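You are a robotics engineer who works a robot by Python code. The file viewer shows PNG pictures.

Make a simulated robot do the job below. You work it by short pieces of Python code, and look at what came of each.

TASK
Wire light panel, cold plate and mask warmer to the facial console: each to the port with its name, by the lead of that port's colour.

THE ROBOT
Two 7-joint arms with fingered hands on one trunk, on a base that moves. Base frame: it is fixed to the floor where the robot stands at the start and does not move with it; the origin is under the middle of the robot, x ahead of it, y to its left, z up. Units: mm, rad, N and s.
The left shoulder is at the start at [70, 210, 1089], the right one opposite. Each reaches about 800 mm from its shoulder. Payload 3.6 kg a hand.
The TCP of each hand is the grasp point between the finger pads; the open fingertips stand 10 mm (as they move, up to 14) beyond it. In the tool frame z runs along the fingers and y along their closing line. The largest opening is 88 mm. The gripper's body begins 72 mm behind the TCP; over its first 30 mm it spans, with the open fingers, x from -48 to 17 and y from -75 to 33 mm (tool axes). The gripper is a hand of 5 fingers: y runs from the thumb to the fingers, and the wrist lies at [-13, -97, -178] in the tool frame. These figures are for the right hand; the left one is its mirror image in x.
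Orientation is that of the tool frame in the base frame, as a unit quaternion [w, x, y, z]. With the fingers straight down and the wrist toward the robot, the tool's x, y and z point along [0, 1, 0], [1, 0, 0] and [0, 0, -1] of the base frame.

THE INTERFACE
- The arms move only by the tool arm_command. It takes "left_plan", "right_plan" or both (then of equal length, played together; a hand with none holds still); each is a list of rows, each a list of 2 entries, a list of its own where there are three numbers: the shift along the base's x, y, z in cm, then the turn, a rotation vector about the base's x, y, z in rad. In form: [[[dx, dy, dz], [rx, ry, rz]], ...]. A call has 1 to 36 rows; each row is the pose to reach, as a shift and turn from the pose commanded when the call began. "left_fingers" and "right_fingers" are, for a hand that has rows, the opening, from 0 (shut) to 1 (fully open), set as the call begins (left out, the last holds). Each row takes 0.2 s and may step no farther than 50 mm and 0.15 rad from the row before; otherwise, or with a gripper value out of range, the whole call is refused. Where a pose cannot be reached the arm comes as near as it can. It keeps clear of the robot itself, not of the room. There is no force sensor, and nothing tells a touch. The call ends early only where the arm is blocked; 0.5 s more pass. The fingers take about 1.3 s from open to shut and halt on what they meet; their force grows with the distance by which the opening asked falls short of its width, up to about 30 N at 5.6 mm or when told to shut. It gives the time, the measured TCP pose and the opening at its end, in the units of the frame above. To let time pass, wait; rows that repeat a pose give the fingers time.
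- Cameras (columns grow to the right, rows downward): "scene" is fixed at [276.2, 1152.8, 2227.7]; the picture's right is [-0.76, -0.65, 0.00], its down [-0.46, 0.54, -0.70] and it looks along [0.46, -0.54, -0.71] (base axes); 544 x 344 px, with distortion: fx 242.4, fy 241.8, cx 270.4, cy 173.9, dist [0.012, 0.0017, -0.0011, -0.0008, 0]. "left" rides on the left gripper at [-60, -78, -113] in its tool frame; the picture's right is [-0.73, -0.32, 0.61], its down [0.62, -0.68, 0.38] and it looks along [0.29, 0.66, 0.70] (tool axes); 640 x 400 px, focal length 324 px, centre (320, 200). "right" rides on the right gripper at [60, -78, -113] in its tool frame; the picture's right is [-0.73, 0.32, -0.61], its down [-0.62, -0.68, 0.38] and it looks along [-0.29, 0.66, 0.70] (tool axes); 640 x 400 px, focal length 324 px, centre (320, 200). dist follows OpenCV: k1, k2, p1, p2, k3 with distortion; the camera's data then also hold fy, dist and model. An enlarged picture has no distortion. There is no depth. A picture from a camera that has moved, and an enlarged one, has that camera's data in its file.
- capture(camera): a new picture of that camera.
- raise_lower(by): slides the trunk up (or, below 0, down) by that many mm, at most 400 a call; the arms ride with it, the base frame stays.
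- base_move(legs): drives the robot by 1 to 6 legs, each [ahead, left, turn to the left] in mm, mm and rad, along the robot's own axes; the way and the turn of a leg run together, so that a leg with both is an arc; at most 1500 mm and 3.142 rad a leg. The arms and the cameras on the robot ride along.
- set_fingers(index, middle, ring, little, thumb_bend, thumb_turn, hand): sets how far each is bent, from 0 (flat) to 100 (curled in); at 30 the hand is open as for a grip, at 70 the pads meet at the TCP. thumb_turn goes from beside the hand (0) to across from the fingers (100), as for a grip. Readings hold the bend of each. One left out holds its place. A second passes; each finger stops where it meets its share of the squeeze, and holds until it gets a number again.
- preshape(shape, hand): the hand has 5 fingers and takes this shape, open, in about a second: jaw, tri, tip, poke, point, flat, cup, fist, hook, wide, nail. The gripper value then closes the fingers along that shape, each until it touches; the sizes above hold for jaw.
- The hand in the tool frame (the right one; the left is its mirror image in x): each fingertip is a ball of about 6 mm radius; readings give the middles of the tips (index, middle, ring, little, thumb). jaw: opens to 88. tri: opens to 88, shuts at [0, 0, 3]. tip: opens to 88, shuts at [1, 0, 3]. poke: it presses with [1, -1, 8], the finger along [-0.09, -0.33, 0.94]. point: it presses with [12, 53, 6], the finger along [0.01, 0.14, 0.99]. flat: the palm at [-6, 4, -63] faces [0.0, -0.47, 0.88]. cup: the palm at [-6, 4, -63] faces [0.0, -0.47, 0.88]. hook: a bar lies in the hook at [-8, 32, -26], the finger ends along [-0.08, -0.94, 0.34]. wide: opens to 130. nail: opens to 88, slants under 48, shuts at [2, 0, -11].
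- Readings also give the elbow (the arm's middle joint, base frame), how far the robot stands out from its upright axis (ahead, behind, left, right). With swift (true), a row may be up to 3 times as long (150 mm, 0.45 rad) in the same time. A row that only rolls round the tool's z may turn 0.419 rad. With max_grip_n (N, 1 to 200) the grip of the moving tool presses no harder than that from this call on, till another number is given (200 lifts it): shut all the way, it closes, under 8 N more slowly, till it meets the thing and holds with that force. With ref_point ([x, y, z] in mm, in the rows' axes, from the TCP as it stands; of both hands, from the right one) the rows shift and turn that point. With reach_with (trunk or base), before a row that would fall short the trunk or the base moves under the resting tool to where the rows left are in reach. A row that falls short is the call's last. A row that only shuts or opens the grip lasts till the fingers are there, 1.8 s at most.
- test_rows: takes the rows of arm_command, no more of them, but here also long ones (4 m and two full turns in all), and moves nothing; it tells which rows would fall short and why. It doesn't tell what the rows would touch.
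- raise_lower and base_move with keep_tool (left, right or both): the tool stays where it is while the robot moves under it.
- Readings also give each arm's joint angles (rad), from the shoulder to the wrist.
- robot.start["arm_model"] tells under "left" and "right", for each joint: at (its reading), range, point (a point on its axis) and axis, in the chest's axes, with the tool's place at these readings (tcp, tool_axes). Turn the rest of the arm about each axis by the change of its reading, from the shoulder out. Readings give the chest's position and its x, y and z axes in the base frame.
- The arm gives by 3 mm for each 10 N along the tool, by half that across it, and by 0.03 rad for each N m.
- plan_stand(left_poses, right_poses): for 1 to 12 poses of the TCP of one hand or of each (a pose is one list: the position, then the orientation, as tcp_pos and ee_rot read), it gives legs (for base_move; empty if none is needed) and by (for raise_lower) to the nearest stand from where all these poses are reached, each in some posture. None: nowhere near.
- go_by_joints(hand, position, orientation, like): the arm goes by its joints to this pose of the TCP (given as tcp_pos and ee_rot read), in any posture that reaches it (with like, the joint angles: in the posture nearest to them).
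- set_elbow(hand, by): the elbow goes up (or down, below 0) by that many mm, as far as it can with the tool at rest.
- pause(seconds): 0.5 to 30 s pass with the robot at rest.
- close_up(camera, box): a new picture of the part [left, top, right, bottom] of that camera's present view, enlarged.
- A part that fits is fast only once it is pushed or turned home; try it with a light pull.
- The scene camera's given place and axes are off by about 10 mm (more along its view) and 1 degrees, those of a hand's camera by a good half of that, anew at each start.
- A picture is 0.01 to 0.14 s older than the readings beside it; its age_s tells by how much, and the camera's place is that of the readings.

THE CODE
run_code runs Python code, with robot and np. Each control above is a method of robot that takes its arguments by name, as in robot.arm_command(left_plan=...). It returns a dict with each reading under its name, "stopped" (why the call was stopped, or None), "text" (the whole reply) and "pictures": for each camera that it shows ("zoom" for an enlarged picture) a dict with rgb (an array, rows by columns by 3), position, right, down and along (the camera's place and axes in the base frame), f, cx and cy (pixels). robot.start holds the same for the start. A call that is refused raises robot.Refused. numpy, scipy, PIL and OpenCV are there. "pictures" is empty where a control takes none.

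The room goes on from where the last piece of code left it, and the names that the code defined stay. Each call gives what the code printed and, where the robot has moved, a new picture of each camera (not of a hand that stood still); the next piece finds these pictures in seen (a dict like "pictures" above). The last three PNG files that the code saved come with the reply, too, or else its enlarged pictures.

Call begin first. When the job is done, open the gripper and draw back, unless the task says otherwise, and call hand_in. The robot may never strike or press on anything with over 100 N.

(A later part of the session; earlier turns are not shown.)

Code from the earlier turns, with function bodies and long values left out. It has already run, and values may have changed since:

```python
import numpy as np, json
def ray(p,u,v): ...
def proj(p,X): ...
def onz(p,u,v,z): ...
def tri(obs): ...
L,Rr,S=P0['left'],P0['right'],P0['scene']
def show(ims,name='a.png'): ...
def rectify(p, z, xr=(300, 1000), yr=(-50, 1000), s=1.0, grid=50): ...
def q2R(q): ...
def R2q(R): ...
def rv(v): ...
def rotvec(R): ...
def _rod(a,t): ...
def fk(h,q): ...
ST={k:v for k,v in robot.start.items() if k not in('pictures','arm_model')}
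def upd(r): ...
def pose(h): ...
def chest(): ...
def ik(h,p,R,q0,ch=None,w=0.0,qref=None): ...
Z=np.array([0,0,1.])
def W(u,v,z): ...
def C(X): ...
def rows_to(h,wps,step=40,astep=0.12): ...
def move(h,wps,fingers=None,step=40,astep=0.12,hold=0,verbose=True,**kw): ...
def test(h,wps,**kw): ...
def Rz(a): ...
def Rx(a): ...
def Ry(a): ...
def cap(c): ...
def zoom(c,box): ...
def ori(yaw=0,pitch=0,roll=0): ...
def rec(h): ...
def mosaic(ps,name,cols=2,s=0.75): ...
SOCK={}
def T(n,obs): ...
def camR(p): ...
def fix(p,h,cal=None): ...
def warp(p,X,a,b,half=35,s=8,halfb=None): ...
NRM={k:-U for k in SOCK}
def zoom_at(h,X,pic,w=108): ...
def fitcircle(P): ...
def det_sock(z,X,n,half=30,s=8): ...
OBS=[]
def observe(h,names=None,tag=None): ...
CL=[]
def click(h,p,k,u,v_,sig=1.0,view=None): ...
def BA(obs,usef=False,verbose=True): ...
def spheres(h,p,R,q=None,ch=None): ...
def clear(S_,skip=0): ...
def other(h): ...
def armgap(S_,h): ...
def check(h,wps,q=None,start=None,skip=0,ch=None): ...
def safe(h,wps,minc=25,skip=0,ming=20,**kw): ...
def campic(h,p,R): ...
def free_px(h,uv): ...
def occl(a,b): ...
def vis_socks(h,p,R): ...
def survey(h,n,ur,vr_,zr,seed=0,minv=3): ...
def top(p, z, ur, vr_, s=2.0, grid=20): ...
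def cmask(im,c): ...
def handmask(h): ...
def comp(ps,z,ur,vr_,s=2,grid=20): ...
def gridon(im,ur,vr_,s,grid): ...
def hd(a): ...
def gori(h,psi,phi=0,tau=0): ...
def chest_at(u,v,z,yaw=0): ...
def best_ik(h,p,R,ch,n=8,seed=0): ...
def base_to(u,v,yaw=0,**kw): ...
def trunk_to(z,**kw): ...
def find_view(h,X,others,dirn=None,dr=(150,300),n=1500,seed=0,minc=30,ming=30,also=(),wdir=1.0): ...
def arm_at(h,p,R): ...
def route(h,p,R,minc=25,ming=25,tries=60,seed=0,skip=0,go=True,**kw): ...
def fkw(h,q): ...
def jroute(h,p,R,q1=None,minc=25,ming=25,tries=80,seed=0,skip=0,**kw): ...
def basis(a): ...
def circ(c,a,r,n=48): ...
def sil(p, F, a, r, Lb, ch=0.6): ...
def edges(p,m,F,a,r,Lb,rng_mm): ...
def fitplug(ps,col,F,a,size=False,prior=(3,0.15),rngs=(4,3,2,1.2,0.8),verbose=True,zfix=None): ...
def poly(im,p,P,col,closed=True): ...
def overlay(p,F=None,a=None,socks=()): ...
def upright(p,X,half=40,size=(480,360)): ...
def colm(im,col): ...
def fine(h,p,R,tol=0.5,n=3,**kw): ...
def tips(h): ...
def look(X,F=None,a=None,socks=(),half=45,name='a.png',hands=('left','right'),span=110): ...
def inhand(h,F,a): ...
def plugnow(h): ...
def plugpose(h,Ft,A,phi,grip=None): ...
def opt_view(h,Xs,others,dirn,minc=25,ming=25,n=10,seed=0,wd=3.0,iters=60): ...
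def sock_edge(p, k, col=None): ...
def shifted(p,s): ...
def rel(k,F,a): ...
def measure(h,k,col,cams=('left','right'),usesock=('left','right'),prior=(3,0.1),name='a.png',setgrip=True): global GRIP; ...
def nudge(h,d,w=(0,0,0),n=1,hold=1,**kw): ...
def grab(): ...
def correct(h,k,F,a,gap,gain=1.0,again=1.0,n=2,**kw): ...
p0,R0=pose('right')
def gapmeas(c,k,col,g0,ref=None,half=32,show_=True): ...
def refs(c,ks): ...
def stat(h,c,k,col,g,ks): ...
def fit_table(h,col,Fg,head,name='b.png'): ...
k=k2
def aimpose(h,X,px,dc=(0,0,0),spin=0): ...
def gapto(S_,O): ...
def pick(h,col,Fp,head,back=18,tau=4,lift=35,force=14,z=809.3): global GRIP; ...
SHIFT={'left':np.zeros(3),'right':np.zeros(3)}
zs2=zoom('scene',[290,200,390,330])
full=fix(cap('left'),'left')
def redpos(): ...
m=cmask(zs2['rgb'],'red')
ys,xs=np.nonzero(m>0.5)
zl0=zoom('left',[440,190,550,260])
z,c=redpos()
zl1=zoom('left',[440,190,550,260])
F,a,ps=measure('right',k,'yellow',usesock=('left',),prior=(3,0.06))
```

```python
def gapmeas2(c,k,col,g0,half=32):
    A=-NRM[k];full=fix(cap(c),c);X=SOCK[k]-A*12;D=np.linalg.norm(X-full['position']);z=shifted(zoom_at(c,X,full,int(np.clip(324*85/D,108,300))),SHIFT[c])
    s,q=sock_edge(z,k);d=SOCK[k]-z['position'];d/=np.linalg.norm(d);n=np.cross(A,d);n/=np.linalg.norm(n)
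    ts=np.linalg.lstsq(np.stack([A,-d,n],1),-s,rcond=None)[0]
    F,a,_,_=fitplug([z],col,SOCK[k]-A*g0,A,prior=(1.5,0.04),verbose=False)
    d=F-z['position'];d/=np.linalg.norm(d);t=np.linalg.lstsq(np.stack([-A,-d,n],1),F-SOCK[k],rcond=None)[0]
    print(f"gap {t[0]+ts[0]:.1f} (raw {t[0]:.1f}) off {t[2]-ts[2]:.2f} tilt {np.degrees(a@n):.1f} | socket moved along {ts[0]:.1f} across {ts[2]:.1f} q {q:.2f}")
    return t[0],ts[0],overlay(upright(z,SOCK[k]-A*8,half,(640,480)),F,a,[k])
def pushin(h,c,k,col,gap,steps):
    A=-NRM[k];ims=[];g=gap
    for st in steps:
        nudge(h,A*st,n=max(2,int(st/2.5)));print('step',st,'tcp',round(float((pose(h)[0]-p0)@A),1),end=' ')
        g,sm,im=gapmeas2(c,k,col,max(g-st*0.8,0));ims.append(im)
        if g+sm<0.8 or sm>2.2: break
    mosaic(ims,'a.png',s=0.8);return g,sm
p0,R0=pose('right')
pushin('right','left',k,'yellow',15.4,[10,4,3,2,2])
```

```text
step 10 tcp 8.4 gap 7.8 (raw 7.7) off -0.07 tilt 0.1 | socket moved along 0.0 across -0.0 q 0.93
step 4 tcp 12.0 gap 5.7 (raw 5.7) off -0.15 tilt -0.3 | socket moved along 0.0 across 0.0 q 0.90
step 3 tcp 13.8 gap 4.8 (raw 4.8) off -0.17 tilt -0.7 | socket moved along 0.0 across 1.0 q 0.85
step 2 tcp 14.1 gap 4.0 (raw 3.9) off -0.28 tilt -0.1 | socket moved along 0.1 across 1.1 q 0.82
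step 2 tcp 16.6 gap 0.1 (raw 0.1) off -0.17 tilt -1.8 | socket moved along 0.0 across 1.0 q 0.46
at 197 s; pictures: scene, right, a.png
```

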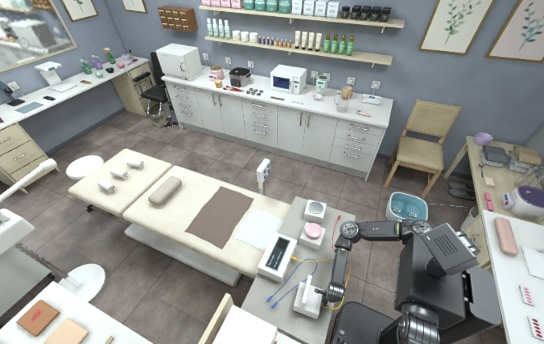

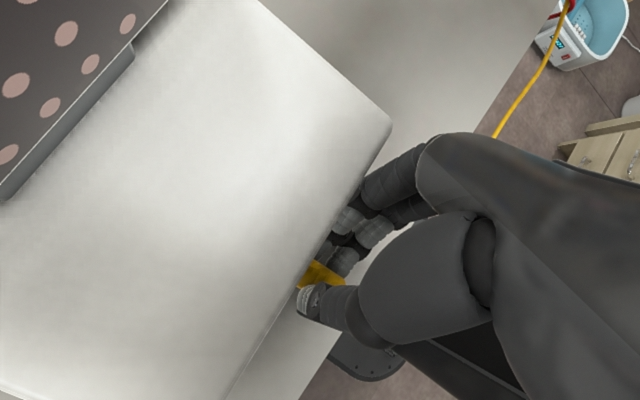

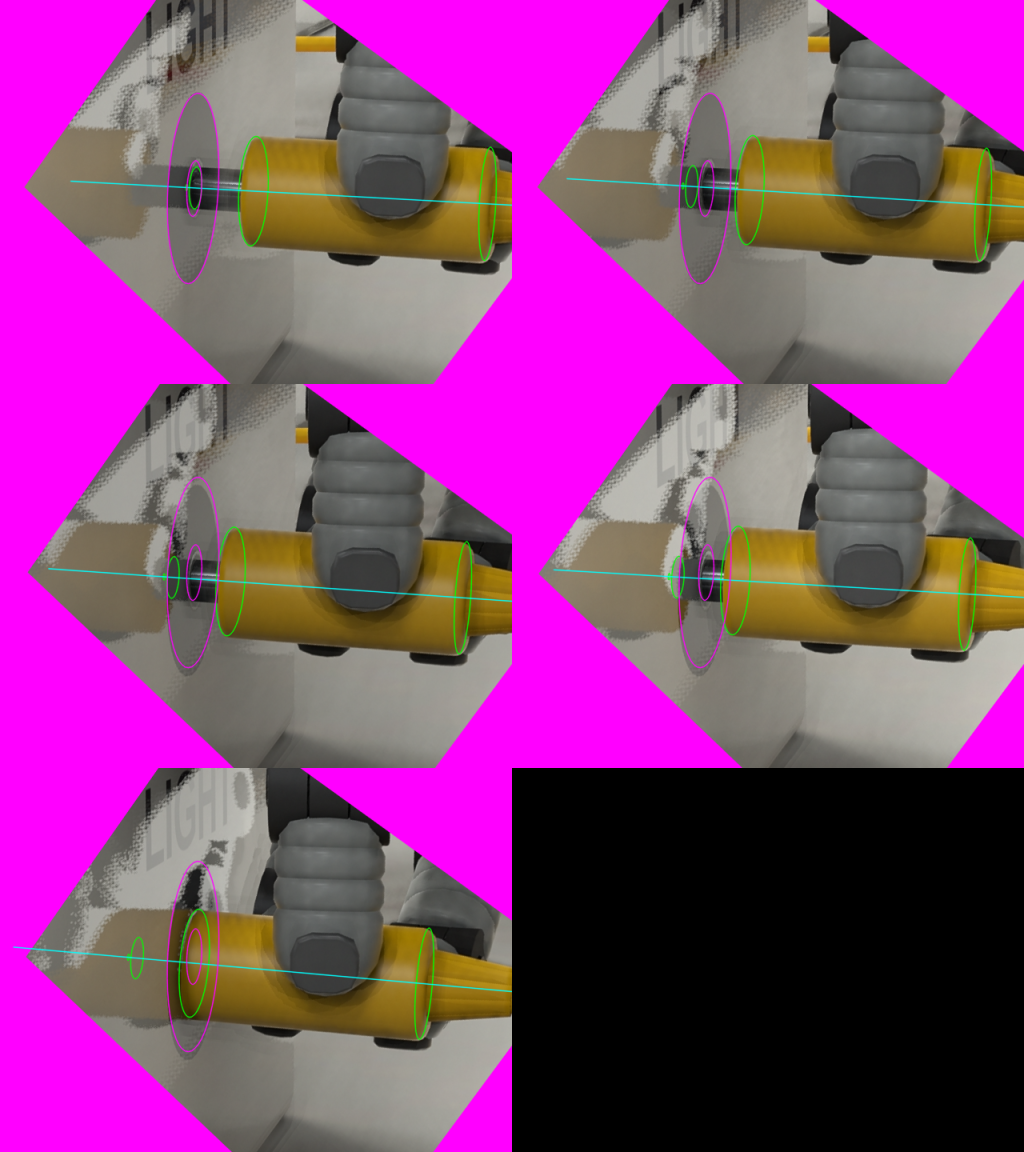

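```python
def finish(h,c,k,col,relax=3.5):
    A=-NRM[k];ims=[]
    nudge(h,-A*relax,n=2)
    nudge(h,0*A,hold=4,max_grip_n=2.5)
    nudge(h,-A*5,n=4);print('pulled; tcp',round(float((pose(h)[0]-p0)@A),1),end=' ');g,sm,im=gapmeas2(c,k,col,0);ims.append(im)
    if g+sm>1.8: print('CAME OUT?');mosaic(ims,'a.png',s=0.8);return False
    nudge(h,0*A,hold=3,**{h+'_fingers':0.27})
    p,R=pose(h);move(h,[(p-R[:,2]*35-A*5,R),(p-R[:,2]*35-A*20+Z*35,R)],step=15)
    g,sm,im=gapmeas2(c,k,col,0);ims.append(im);mosaic(ims,'a.png',s=0.8);return True
finish('right','left',k,'yellow')
```

```text
pulled; tcp 12.8 gap -0.1 (raw -0.2) off -0.25 tilt -1.7 | socket moved along 0.1 across 1.1 q 0.74
right at uvz [507.6 523.9 908.4] err [-0.6 -1.5  0.7] aerr 0.0 w 26.3 q [ 1.46 -0.02 -1.98  1.82 -1.8   1.34  0.31]
gap -0.3 (raw -0.4) off -0.01 tilt -1.8 | socket moved along 0.1 across 1.0 q 0.79
at 204 s; pictures: scene, right, a.png
```

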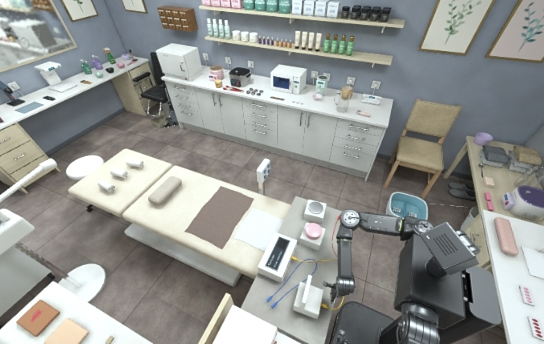

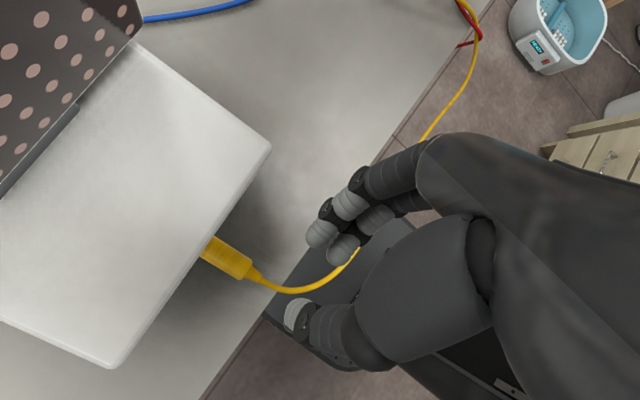

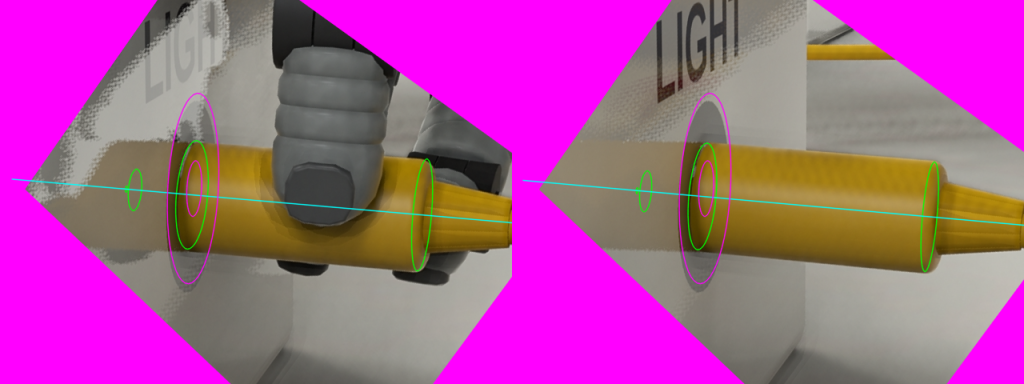

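```python
r=safe('right',[(W(520,450,960),gori('right',25,25,4)),(W(540,230,1000),gori('right',60,10,0))],minc=20,hold=1)
fr=fix(rec('right'),'right');fl=fix(rec('left'),'left')
z=fix(zoom('left',[330,40,640,280]),'left');show(upright(z,W(470,280,680),270,(800,900))['rgb'],'a.png')
z=zoom_at('right',W(480,290,800),fr,200)
if z is not None: show(z['rgb'],'b.png')
```

```text
right at uvz [540.3 230.1 998.9] err [ 0.3  0.2 -1.1] aerr 0.005 w 26.3 q [ 2.17  0.74 -2.54  2.48 -2.15  1.2  -0.82]
at 207 s; pictures: scene, right, a.png, b.png
```

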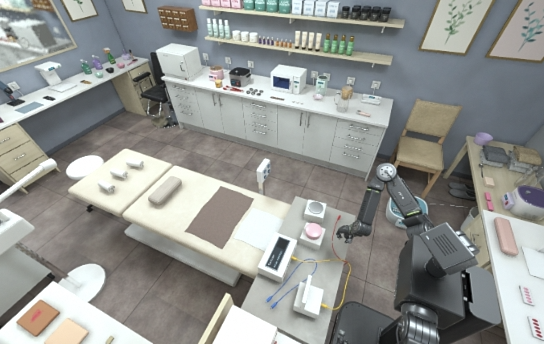

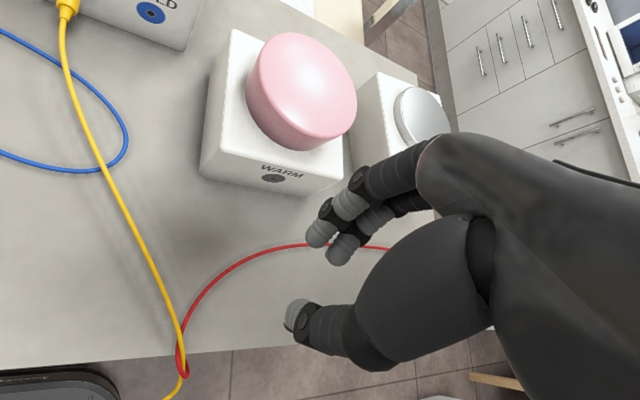

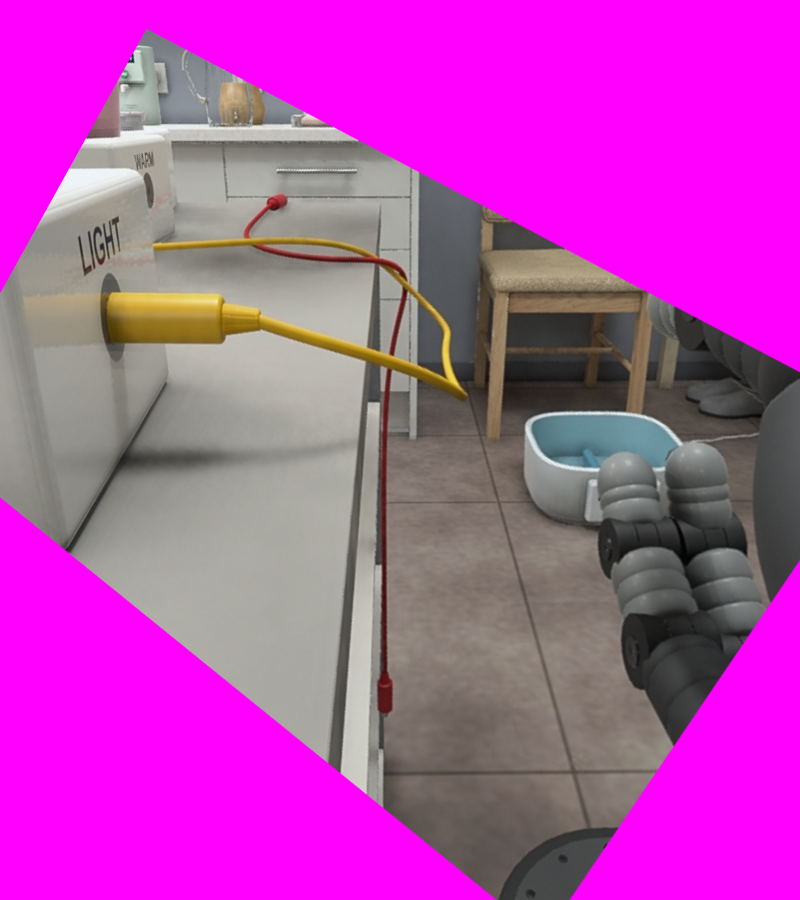

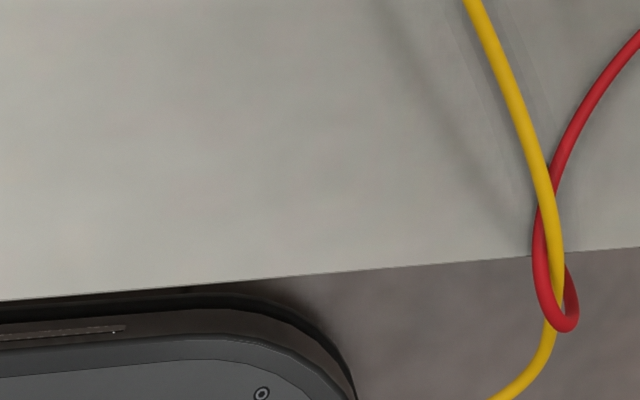

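```python
for px in [(388,222),(400,229),(414,230),(426,215)]: print('bath',C(onz(S,*px,60)).round(0))
print('red hanging plug',C(tri([(fl,365,87),(fr,186,372)])[0]))
FA=W(560,-65,807)
for st in [(120,30,1300),(150,60,1330),(150,0,1330),(100,0,1380)]:
    ch=chest_at(*st);q0=np.array([0.8,0.7,-1.1,1.8,0.5,-1.0,0.5]);RG=gori('left',-105,0,4);PG=FA-hd(-105)*18+Z*2.5
    q,e=ik('left',PG,RG,q0,ch=ch);print(st,'pick',q.round(2),round(e,1))
    GL=(np.array([-18.5,-1,5.]),np.array([-0.997,0,0.07]));kk='dWARM'
    for nm,wps in [('pull',[(W(560,-150,950),RG),(W(560,-200,1150),gori('left',-110,-20,10)),(W(560,-200,1350),gori('left',-110,-45,10))]),('warm',[(PG+Z*60,RG),plugpose('left',SOCK[kk]+NRM[kk]*55,-NRM[kk],30,GL),plugpose('left',SOCK[kk],-NRM[kk],30,GL)])]:
        c=check('left',wps,q=q,start=(PG,RG),ch=ch,skip=4);print('   ',nm,c['q'].round(2),c['ikerr'],c['clear'])
```

```text
bath [  57. -791.   60.]
bath [ -63. -753.   60.]
bath [-193. -800.   60.]
bath [ -303. -1054.    60.]
red hanging plug [447.301 146.513 393.869]
(120, 30, 1300) pick [ 0.57  0.17 -1.33  1.44  0.05 -1.05  1.14] 0.0
    pull [ 2.   -0.06 -1.55  1.86  0.53 -1.39  1.8 ] 0.0 (82.4, 'table', 4)
    warm [ 0.91  0.57 -1.39  1.4   0.93 -1.36  2.52] 0.0 (15.2, 'pot', 4)
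(150, 60, 1330) pick [ 0.54  0.08 -1.42  1.33 -0.04 -1.02  1.26] 0.0
    pull [ 2.14 -0.21 -1.68  1.83  0.59 -1.39  2.02] 0.0 (82.4, 'table', 4)
    warm [ 0.19 -0.38  0.2   1.44 -0.51 -1.39  1.49] 30.1 (15.2, 'pot', 4)
(150, 0, 1330) pick [ 0.46  0.25 -1.32  1.49 -0.04 -1.    1.17] 0.0
    pull [ 2.21 -0.03 -1.73  2.06  0.59 -1.39  2.1 ] 0.0 (82.4, 'table', 4)
    warm [ 0.69  0.63 -1.2   1.46  0.78 -1.36  2.44] 0.0 (15.2, 'pot', 4)
(100, 0, 1380) pick [ 0.53  0.12 -1.33  1.08 -0.   -0.74  1.16] 0.0
    pull [ 0.73 -0.31 -0.92  1.97 -0.32 -1.39  0.66] 0.0 (82.4, 'table', 4)
    warm [ 0.56  0.3  -0.73  0.99  0.46 -1.32  2.06] 0.0 (15.2, 'pot', 4)
at 207 s; pictures: none, as the robot has not moved
```

```python
upd(robot.raise_lower(by=65))
p,R=W(560,690,1120),ori(-10,-15,0);q1,e=ik('left',p,R,[0.7,1.3,-1.1,2.0,0.7,-0.8,0.9]);print(q1,e)
a_=jroute('left',p,R,q1,minc=30,ming=30,tries=100,fingers=0.25)
b_=safe('right',[(W(600,-20,1090),ori(10,-15,0))])
if a_ and b_: base_to(120,-20)
```

```text
[ 0.898  1.655 -1.177  2.493  0.67  -0.728  1.059] 26.551403023449875
NO JROUTE
right at uvz [ 598.9  -14.9 1088.9] err [-2.5  4.6 -1.1] aerr 0.015 w 26.3 q [ 1.63  1.83 -1.94  2.04 -1.83  0.41 -3.01]
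['right hand out of reach, approached as far as the arm can: row 7 (row 7: joint 7 at its end (1 is at the shoulder); short by 6.0 mm and 0.017 rad)']
at 211 s; pictures: scene, right, left
```

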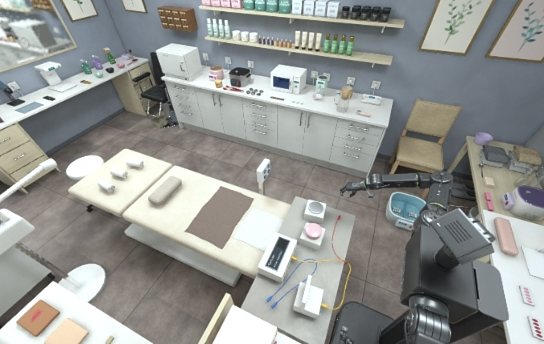

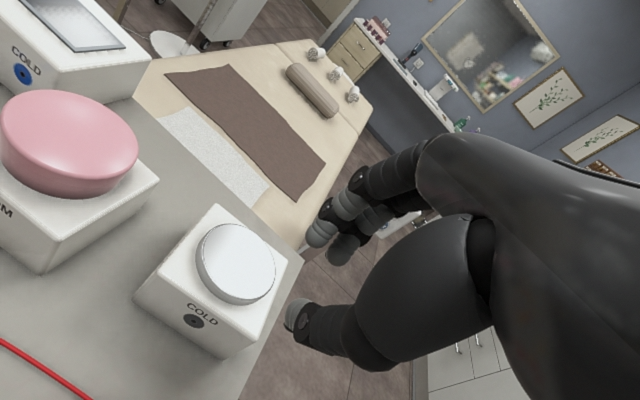

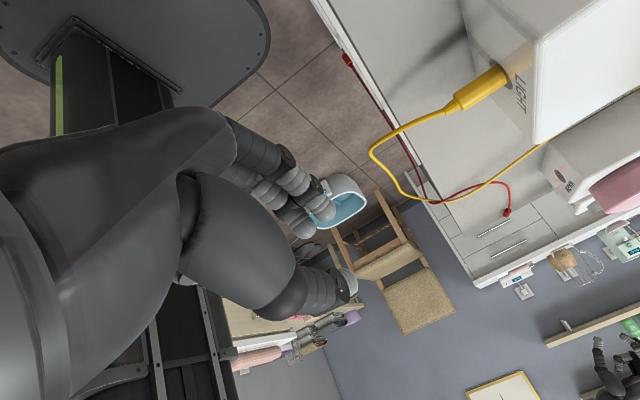

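```python
o=observe('right',['dCOLD'])
qL=np.array([1.1,1.0,-1.1,1.95,0.7,-0.75,0.8]);p,R=fkw('left',qL);print(C(p),clear(spheres('left',p,R,qL)))
a_=jroute('left',p,R,qL,minc=30,ming=30,tries=100,fingers=0.25)
if a_: base_to(120,-20)
```

```text
[ 771.096  598.821 1185.445] (207.4, 'pink', 3)
jroute 6 (36.4, 'lpanel', 2) 454
left at uvz [ 773.3  600.8 1183.5] err [ 1.5  2.5 -1.9] aerr 0.003 w 21.2 q [ 1.02  0.98 -1.    1.95  0.71 -0.78  0.74]
base [115.  -14.5   0. ] -0.2 L [ 721.  152. 1183.] R [ 546. -462. 1089.]
at 220 s; pictures: scene, right, left, 438_zoom.png
```

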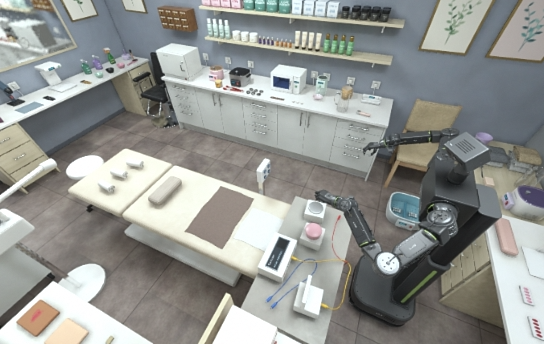

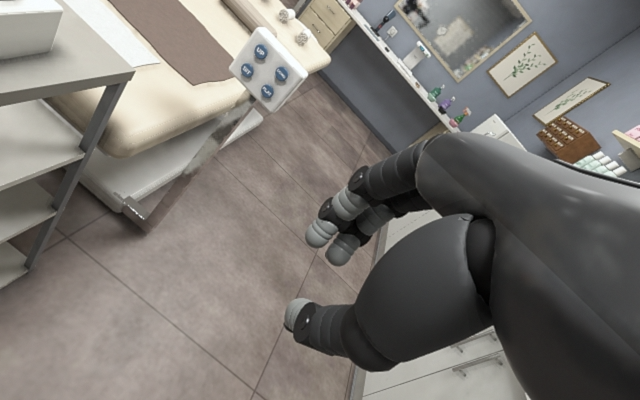

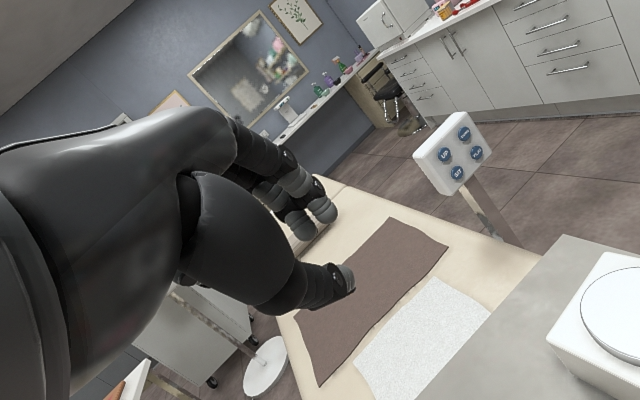

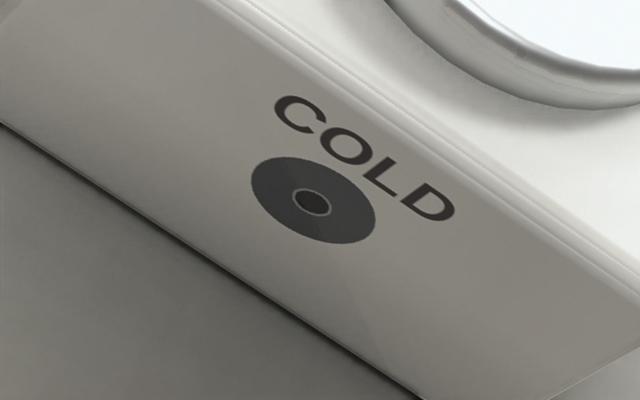

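```python
o=[]
for p,R in [(W(600,230,1030),ori(-10,-15,0)),(W(570,130,950),ori(-5,-25,5)),(W(590,60,940),ori(0,-20,0))]:
    if safe('left',[(p,R)],hold=1): o+=observe('left',vis_socks('left',*pose('left')))
RG=gori('left',-105,0,4)
safe('left',[(W(565,-45,885),RG)],hold=1)
o+=observe('left',['dCOLD'])
mosaic(o,'a.png',cols=5,s=0.4)
e=BA(CL+OBS)
fl=fix(cap('left'),'left');show(top(fl,807,(480,680),(-140,60),3,20),'b.png')
```

```text
left at uvz [ 600.5  232.1 1032.3] err [-0.1  2.1  2.3] aerr 0.008 w 21.2 q [ 0.57  1.25 -1.01  2.2   0.3  -0.82  1.12]
left at uvz [569.  130.  948.5] err [-1.  -0.3 -1.5] aerr 0.006 w 21.2 q [ 0.35  0.82 -1.16  2.12 -0.44 -1.18  1.36]
left at uvz [589.7  60.8 940.5] err [-0.5  0.7  0.5] aerr 0.002 w 21.2 q [ 0.42  0.57 -1.16  1.98 -0.34 -1.27  1.32]
left at uvz [564.2 -46.1 883.9] err [-0.4 -1.3 -1.1] aerr 0.005 w 21.2 q [ 0.55  0.33 -1.23  1.7   0.11 -1.17  1.05]
L [-5.2  6.3  2.2 -2.6  5.9 -1.3 -0. ] [1.7 1.5 1.  0.6 0.7 0.5 0. ]
R [ 7.4 15.4 -1.  -3.8 -3.4  4.   0. ] [2.1 1.9 1.2 0.8 0.9 0.6 0. ]
cCOLD [786.1 313.1 839.5] [0.5 0.2 0.5]
cLIGHT [785.  371.2 839.7] [0.4 0.3 0.5]
cPEDAL [784.4 429.2 839.5] [0.4 0.3 0.4]
cWARM [783.6 487.3 839.4] [0.4 0.3 0.5]
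dLIGHT [549.5 549.5 839.7] [0.8 0.4 0.9]
dWARM [650.5 181.5 839.6] [0.4 0.3 0.6]
dCOLD [693.5 -19.5 841.8] [0.9 0.3 1. ]
rms 0.96 max 4.5 97
at 226 s; pictures: scene, left, a.png, b.png
```

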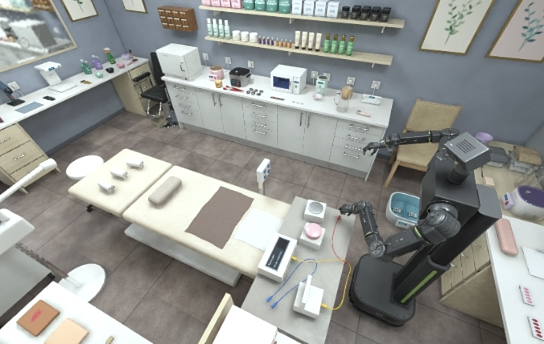

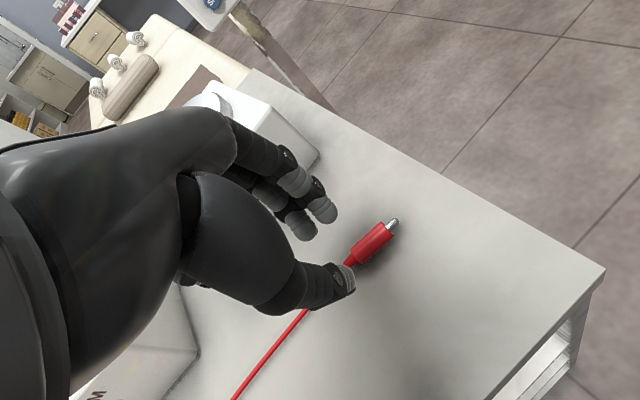

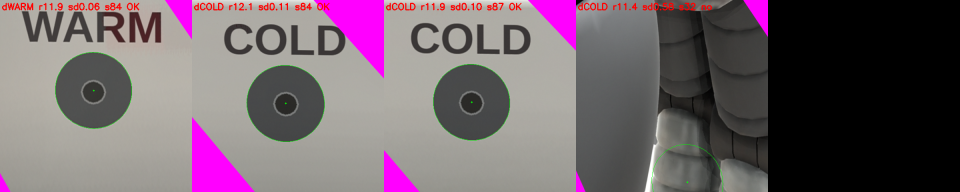

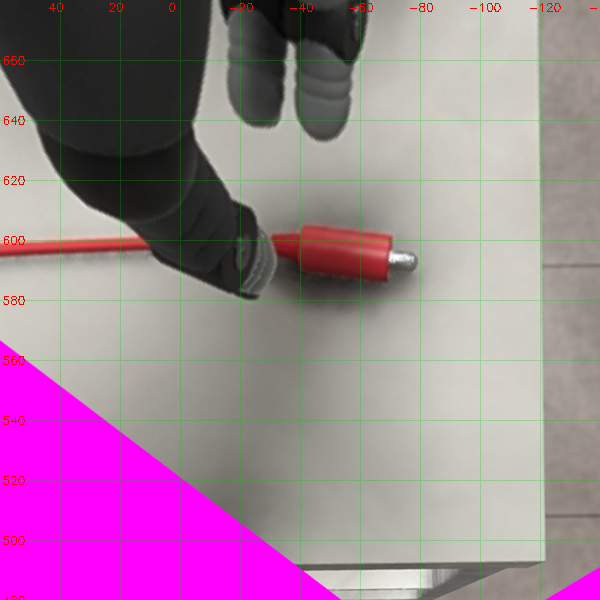

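```python
FA,hA=fit_table('left','red',W(594,-70,807),-96)
RG=gori('left',hA,0,4);PG=FA-hd(hA)*18+Z*2.3
pull=[(W(600,-150,860),RG),(W(590,-230,950),RG),(W(570,-260,1150),gori('left',-110,-20,10))]
oth=[arm_at('left',PG,RG)]+[arm_at('left',*w_) for w_ in pull]
vsR=opt_view('right',[W(480,290,790),W(480,270,700),W(580,200,820)],oth,W(-0.35,-1,0.25),n=14,seed=1,wd=3)
for c in vsR[:4]: print([proj(campic('right',c[1],c[2]),X).round(0) for X in [W(480,290,790),W(475,270,500),W(580,100,800)]])
```

```text
plug F [593.8 -69.6 807. ] head -97.1 elev -0.0 r,L 7.0 30.0 n [61] med 0.14 inl 0.59
0.82 tcp [422. 103. 760.] cam [396.  16. 879.] [ 0.48  0.2  -1.91  1.18 -0.96 -0.56 -2.32] (29.0, 'table', 2)
0.82 tcp [422. 103. 760.] cam [396.  16. 879.] [ 0.5   0.19 -1.95  1.18 -0.95 -0.58 -2.29] (29.0, 'table', 2)
0.85 tcp [408. 123. 779.] cam [411.  14. 881.] [ 0.48  0.21 -1.86  1.27 -0.81 -0.42 -2.07] (54.0, 'table', 0)
0.86 tcp [406. 127. 783.] cam [413.  13. 880.] [ 0.5   0.21 -1.89  1.28 -0.81 -0.42 -1.98] (57.3, 'table', 0)
[array([ 84., 282.]), array([333., 256.]), array([177., -27.])]
[array([ 84., 282.]), array([333., 256.]), array([177., -27.])]
[array([141., 287.]), array([343., 172.]), array([ 60., -58.])]
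[array([150., 285.]), array([342., 157.]), array([ 35., -58.])]
at 226 s; pictures: b.png
```

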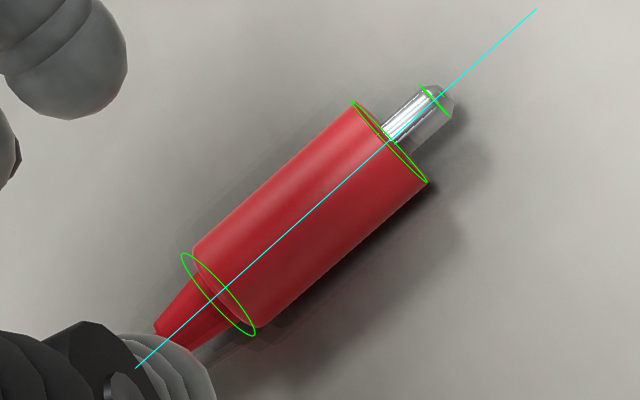

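```python
p,R=vsR[2][1]+W(-15,-130,45),vsR[2][2]
q1,e=ik('right',p,R,vsR[2][4]);print(q1,e,clear(spheres('right',p,R,q1)),gapto(spheres('right',p,R,q1),np.vstack(oth)))
r=jroute('right',p,R,q1,minc=30,ming=30,tries=100)
safe('left',[(PG+Z*30,RG)],skip=2,minc=15,hold=1,fingers=0.25)
FA,hA=fit_table('left','red',FA,hA)
```

```text
[ 0.62   0.63  -2.013  1.714 -0.94  -0.496 -1.955] 0.00015520417230968758 (69.2, 'table', 0) 62.2
jroute 3 (69.2, 'table', 0) 60
right at uvz [393.6  -7.  824.1] err [ 0.9 -0.1  0.2] aerr 0.003 w 26.3 q [ 0.45  0.68 -1.79  1.72 -0.89 -0.38 -2.15]
left at uvz [597.3 -53.3 838. ] err [ 1.6 -1.1 -1.3] aerr 0.008 w 21.2 q [ 0.53  0.2  -1.2   1.42  0.02 -1.07  1.14]
plug F [594.8 -69.7 807. ] head -97.2 elev 0.0 r,L 7.0 30.0 n [49] med 0.16 inl 0.59
at 232 s; pictures: scene, right, left, b.png
```

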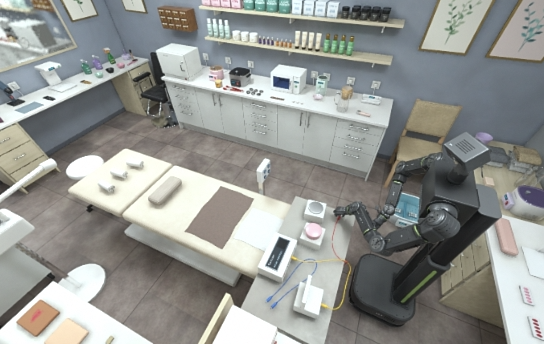

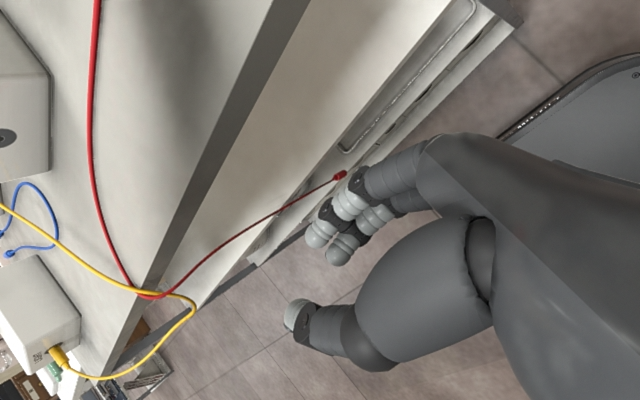

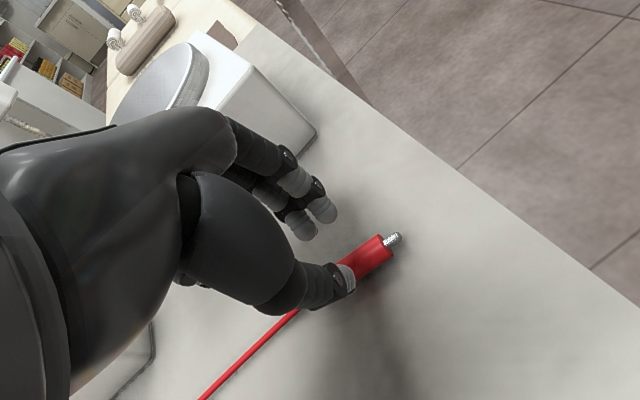

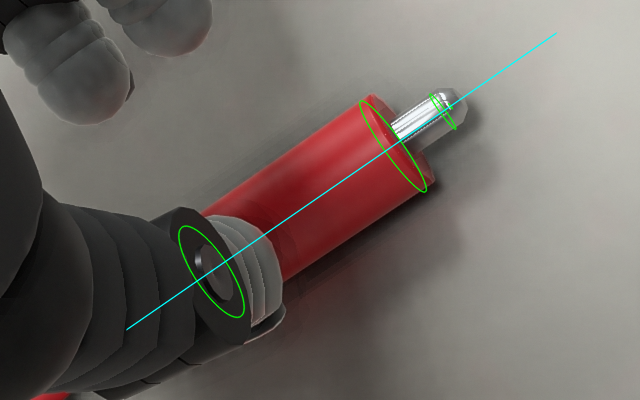

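```python
pick('left','red',FA+hd(hA)*0.8,hA,lift=16,force=14,z=809.5)
def snap(h='right',X=W(500,250,760),half=260,size=(640,560)): return upright(fix(cap(h),h),X,half,size)['rgb']
ims=[snap()]
p,R=pose('left');move('left',[(W(610,-150,850),R)],step=10,hold=2);ims.append(snap())
mosaic(ims,'a.png',s=1)
```

```text
left at uvz [597.6 -52.1 809.7] err [0.5 0.7 0.2] aerr 0.005 w 21.2 q [ 0.51  0.17 -1.2   1.3  -0.02 -0.98  1.16]
[[613.1 -61.8 806.8]
 [615.7 -46.8 806.3]
 [580.1 -49.1 806.8]]
w 10.0 [[-6.7 11.6  2.5]
 [ 8.3 11.3  3.4]
 [-0.2 -9.3  2.7]]
w 10.0 [[-6.7 11.6  2.5]
 [ 8.3 11.3  3.4]
 [-0.2 -9.3  2.7]]
left at uvz [ 609.9 -150.1  850.4] err [-0.  -0.1  0.4] aerr 0.002 w 10.1 q [ 0.67 -0.09 -1.31  1.09  0.04 -1.07  1.24]
at 239 s; pictures: scene, left, a.png
```

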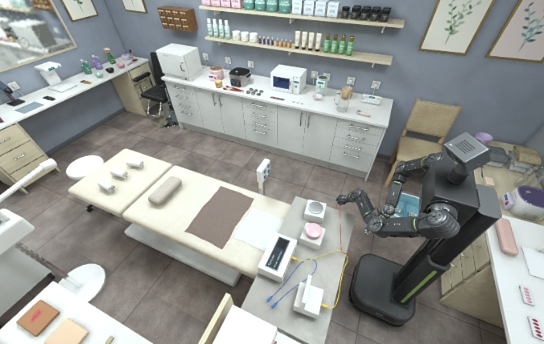

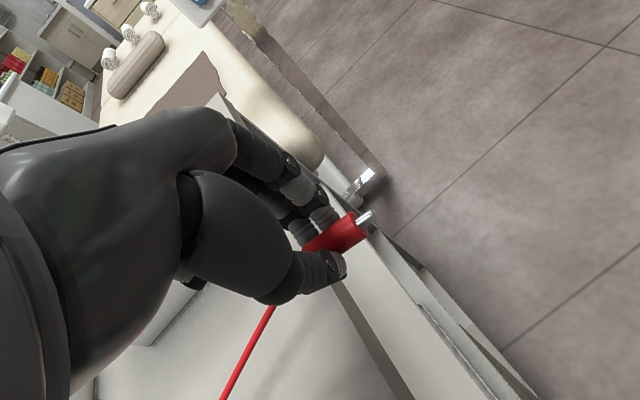

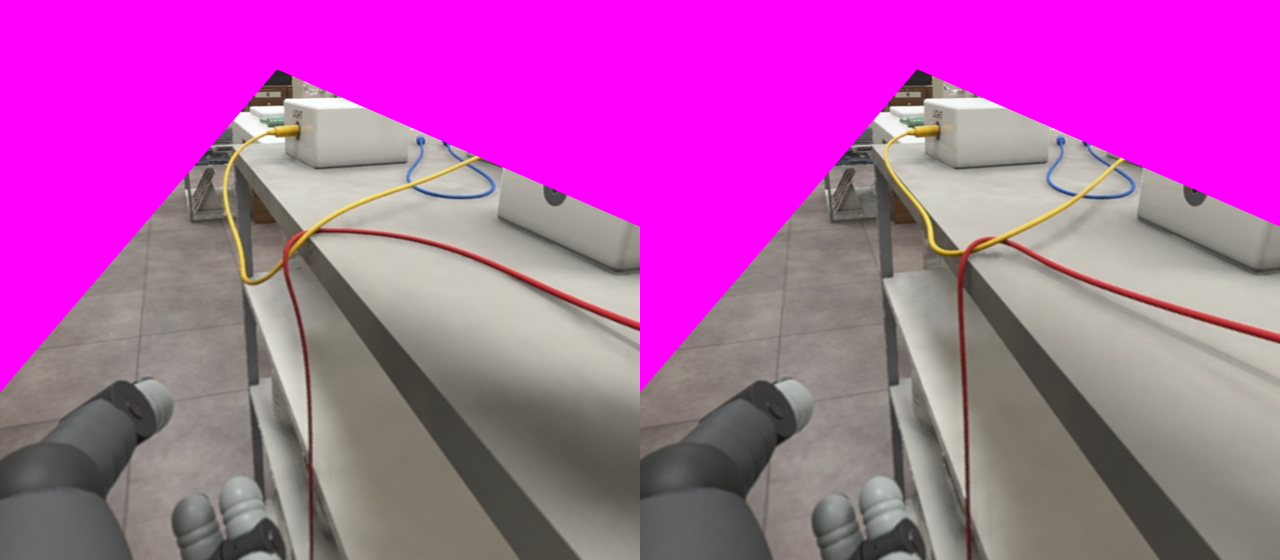

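```python
ims=[]
for p,R in [(W(605,-200,930),gori('left',-100,0,-5)),(W(595,-230,1050),gori('left',-105,-10,-10))]:
    r=safe('left',[(p,R)],step=10,astep=0.04,hold=2,minc=15,ming=10)
    if not r: break
    ims.append(snap(X=W(500,230,740),half=280));print(np.array(ST['left_fingertips'])[[0,1,4]])
mosaic(ims,'a.png',s=1)
```

```text
left at uvz [ 605.2 -200.1  930.4] err [ 0.2 -0.   0.4] aerr 0.006 w 9.1 q [ 0.94 -0.25 -1.53  1.08  0.3  -1.31  1.28]
[[ -7.2  10.    2.1]
 [  7.8   9.7   3. ]
 [  0.6 -11.    1.1]]
left at uvz [ 594.9 -230.6 1049.9] err [ 0.1 -0.6 -0.1] aerr 0.013 w 9.2 q [ 1.43 -0.32 -1.84  1.32  0.65 -1.41  1.55]
[[ -7.2  10.    2.1]
 [  7.1   9.9   2.6]
 [  0.8 -11.4   2.4]]
at 249 s; pictures: scene, left, a.png
```

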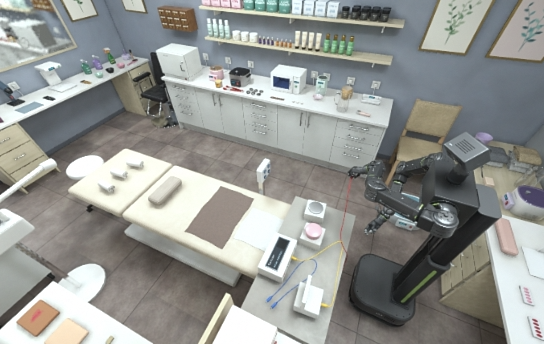

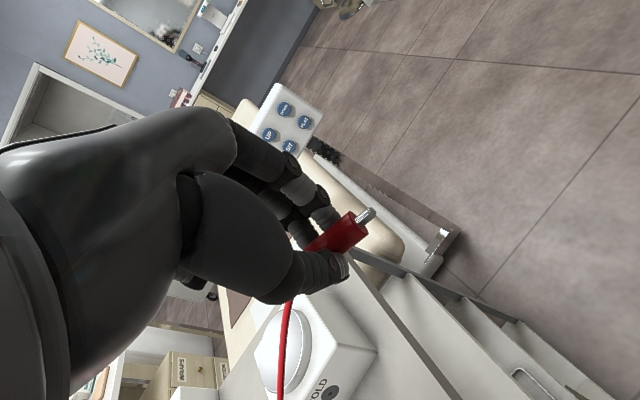

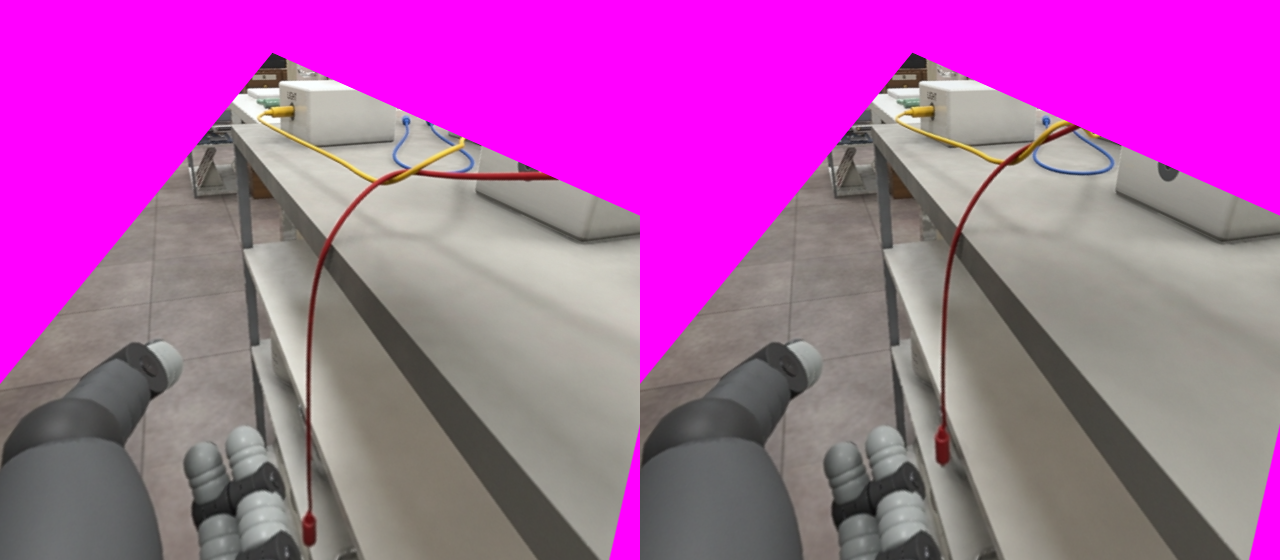

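```python
p,R=aimpose('right',W(520,240,830),(130,210));safe('right',[(p,R)],minc=20,hold=1)
ims=[]
def bstep(dv,du=0):
    x,y,a=ST['robot x, y, heading'];b=C([x,y,0]);base_to(b[0]+du,b[1]+dv)
def snapz(X=W(540,250,800),half=200,w=300):
    full=fix(cap('right'),'right');z=zoom_at('right',X,full,w);return upright(z,X,half,(640,560))['rgb']
for dv in (-70,-70):
    bstep(dv);ims.append(snapz(w=420))
mosaic(ims,'a.png',s=1)
```

```text
right at uvz [383.3   4.9 839.1] err [1.3 1.7 1.4] aerr 0.01 w 26.3 q [ 0.1   0.67 -1.3   1.67 -1.53  0.01 -1.79]
base [115.  -84.5   0. ] -0.3 L [ 594. -298. 1049.] R [382. -64. 840.]
base [ 115.8 -156.9    0. ] -0.3 L [ 596. -369. 1050.] R [ 382. -135.  840.]
at 257 s; pictures: scene, right, left, a.png
```

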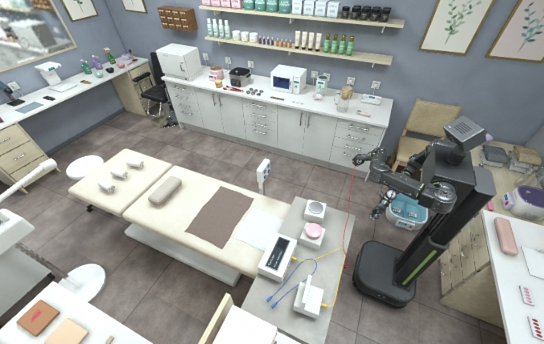

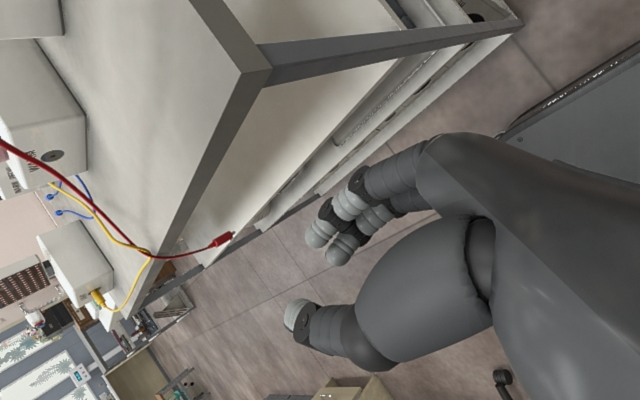

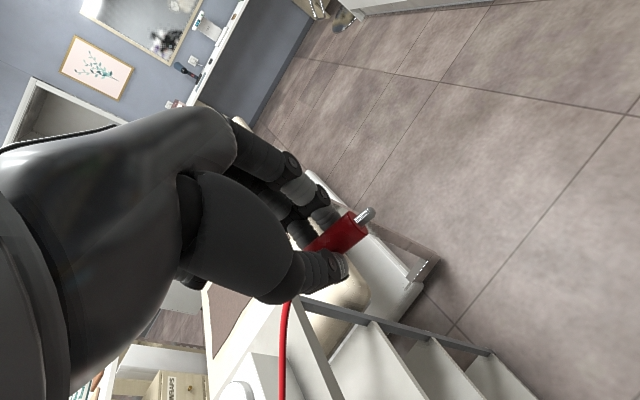

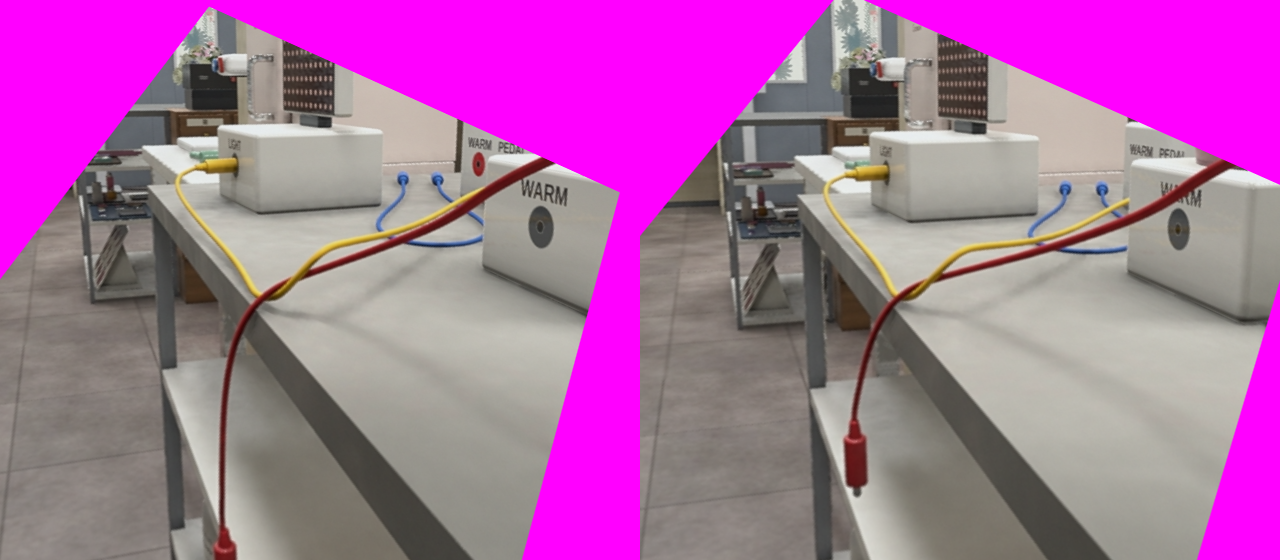

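```python
ims=[]
upd(robot.raise_lower(by=60));ims.append(snapz(X=W(520,240,800),w=300,half=170))
for dv in (-40,-40,-35):
    bstep(dv);ims.append(snapz(X=W(520,240,800),w=300,half=170))
mosaic(ims,'a.png',s=0.8)
```

```text
base [ 116.9 -196.5    0. ] -0.4 L [ 596. -407. 1110.] R [ 383. -174.  898.]
base [ 120.2 -236.3    0. ] -0.4 L [ 594. -449. 1110.] R [ 382. -214.  899.]
base [ 116.4 -273.3    0. ] -0.3 L [ 595. -482. 1110.] R [ 381. -250.  897.]
at 270 s; pictures: scene, right, left, a.png
```

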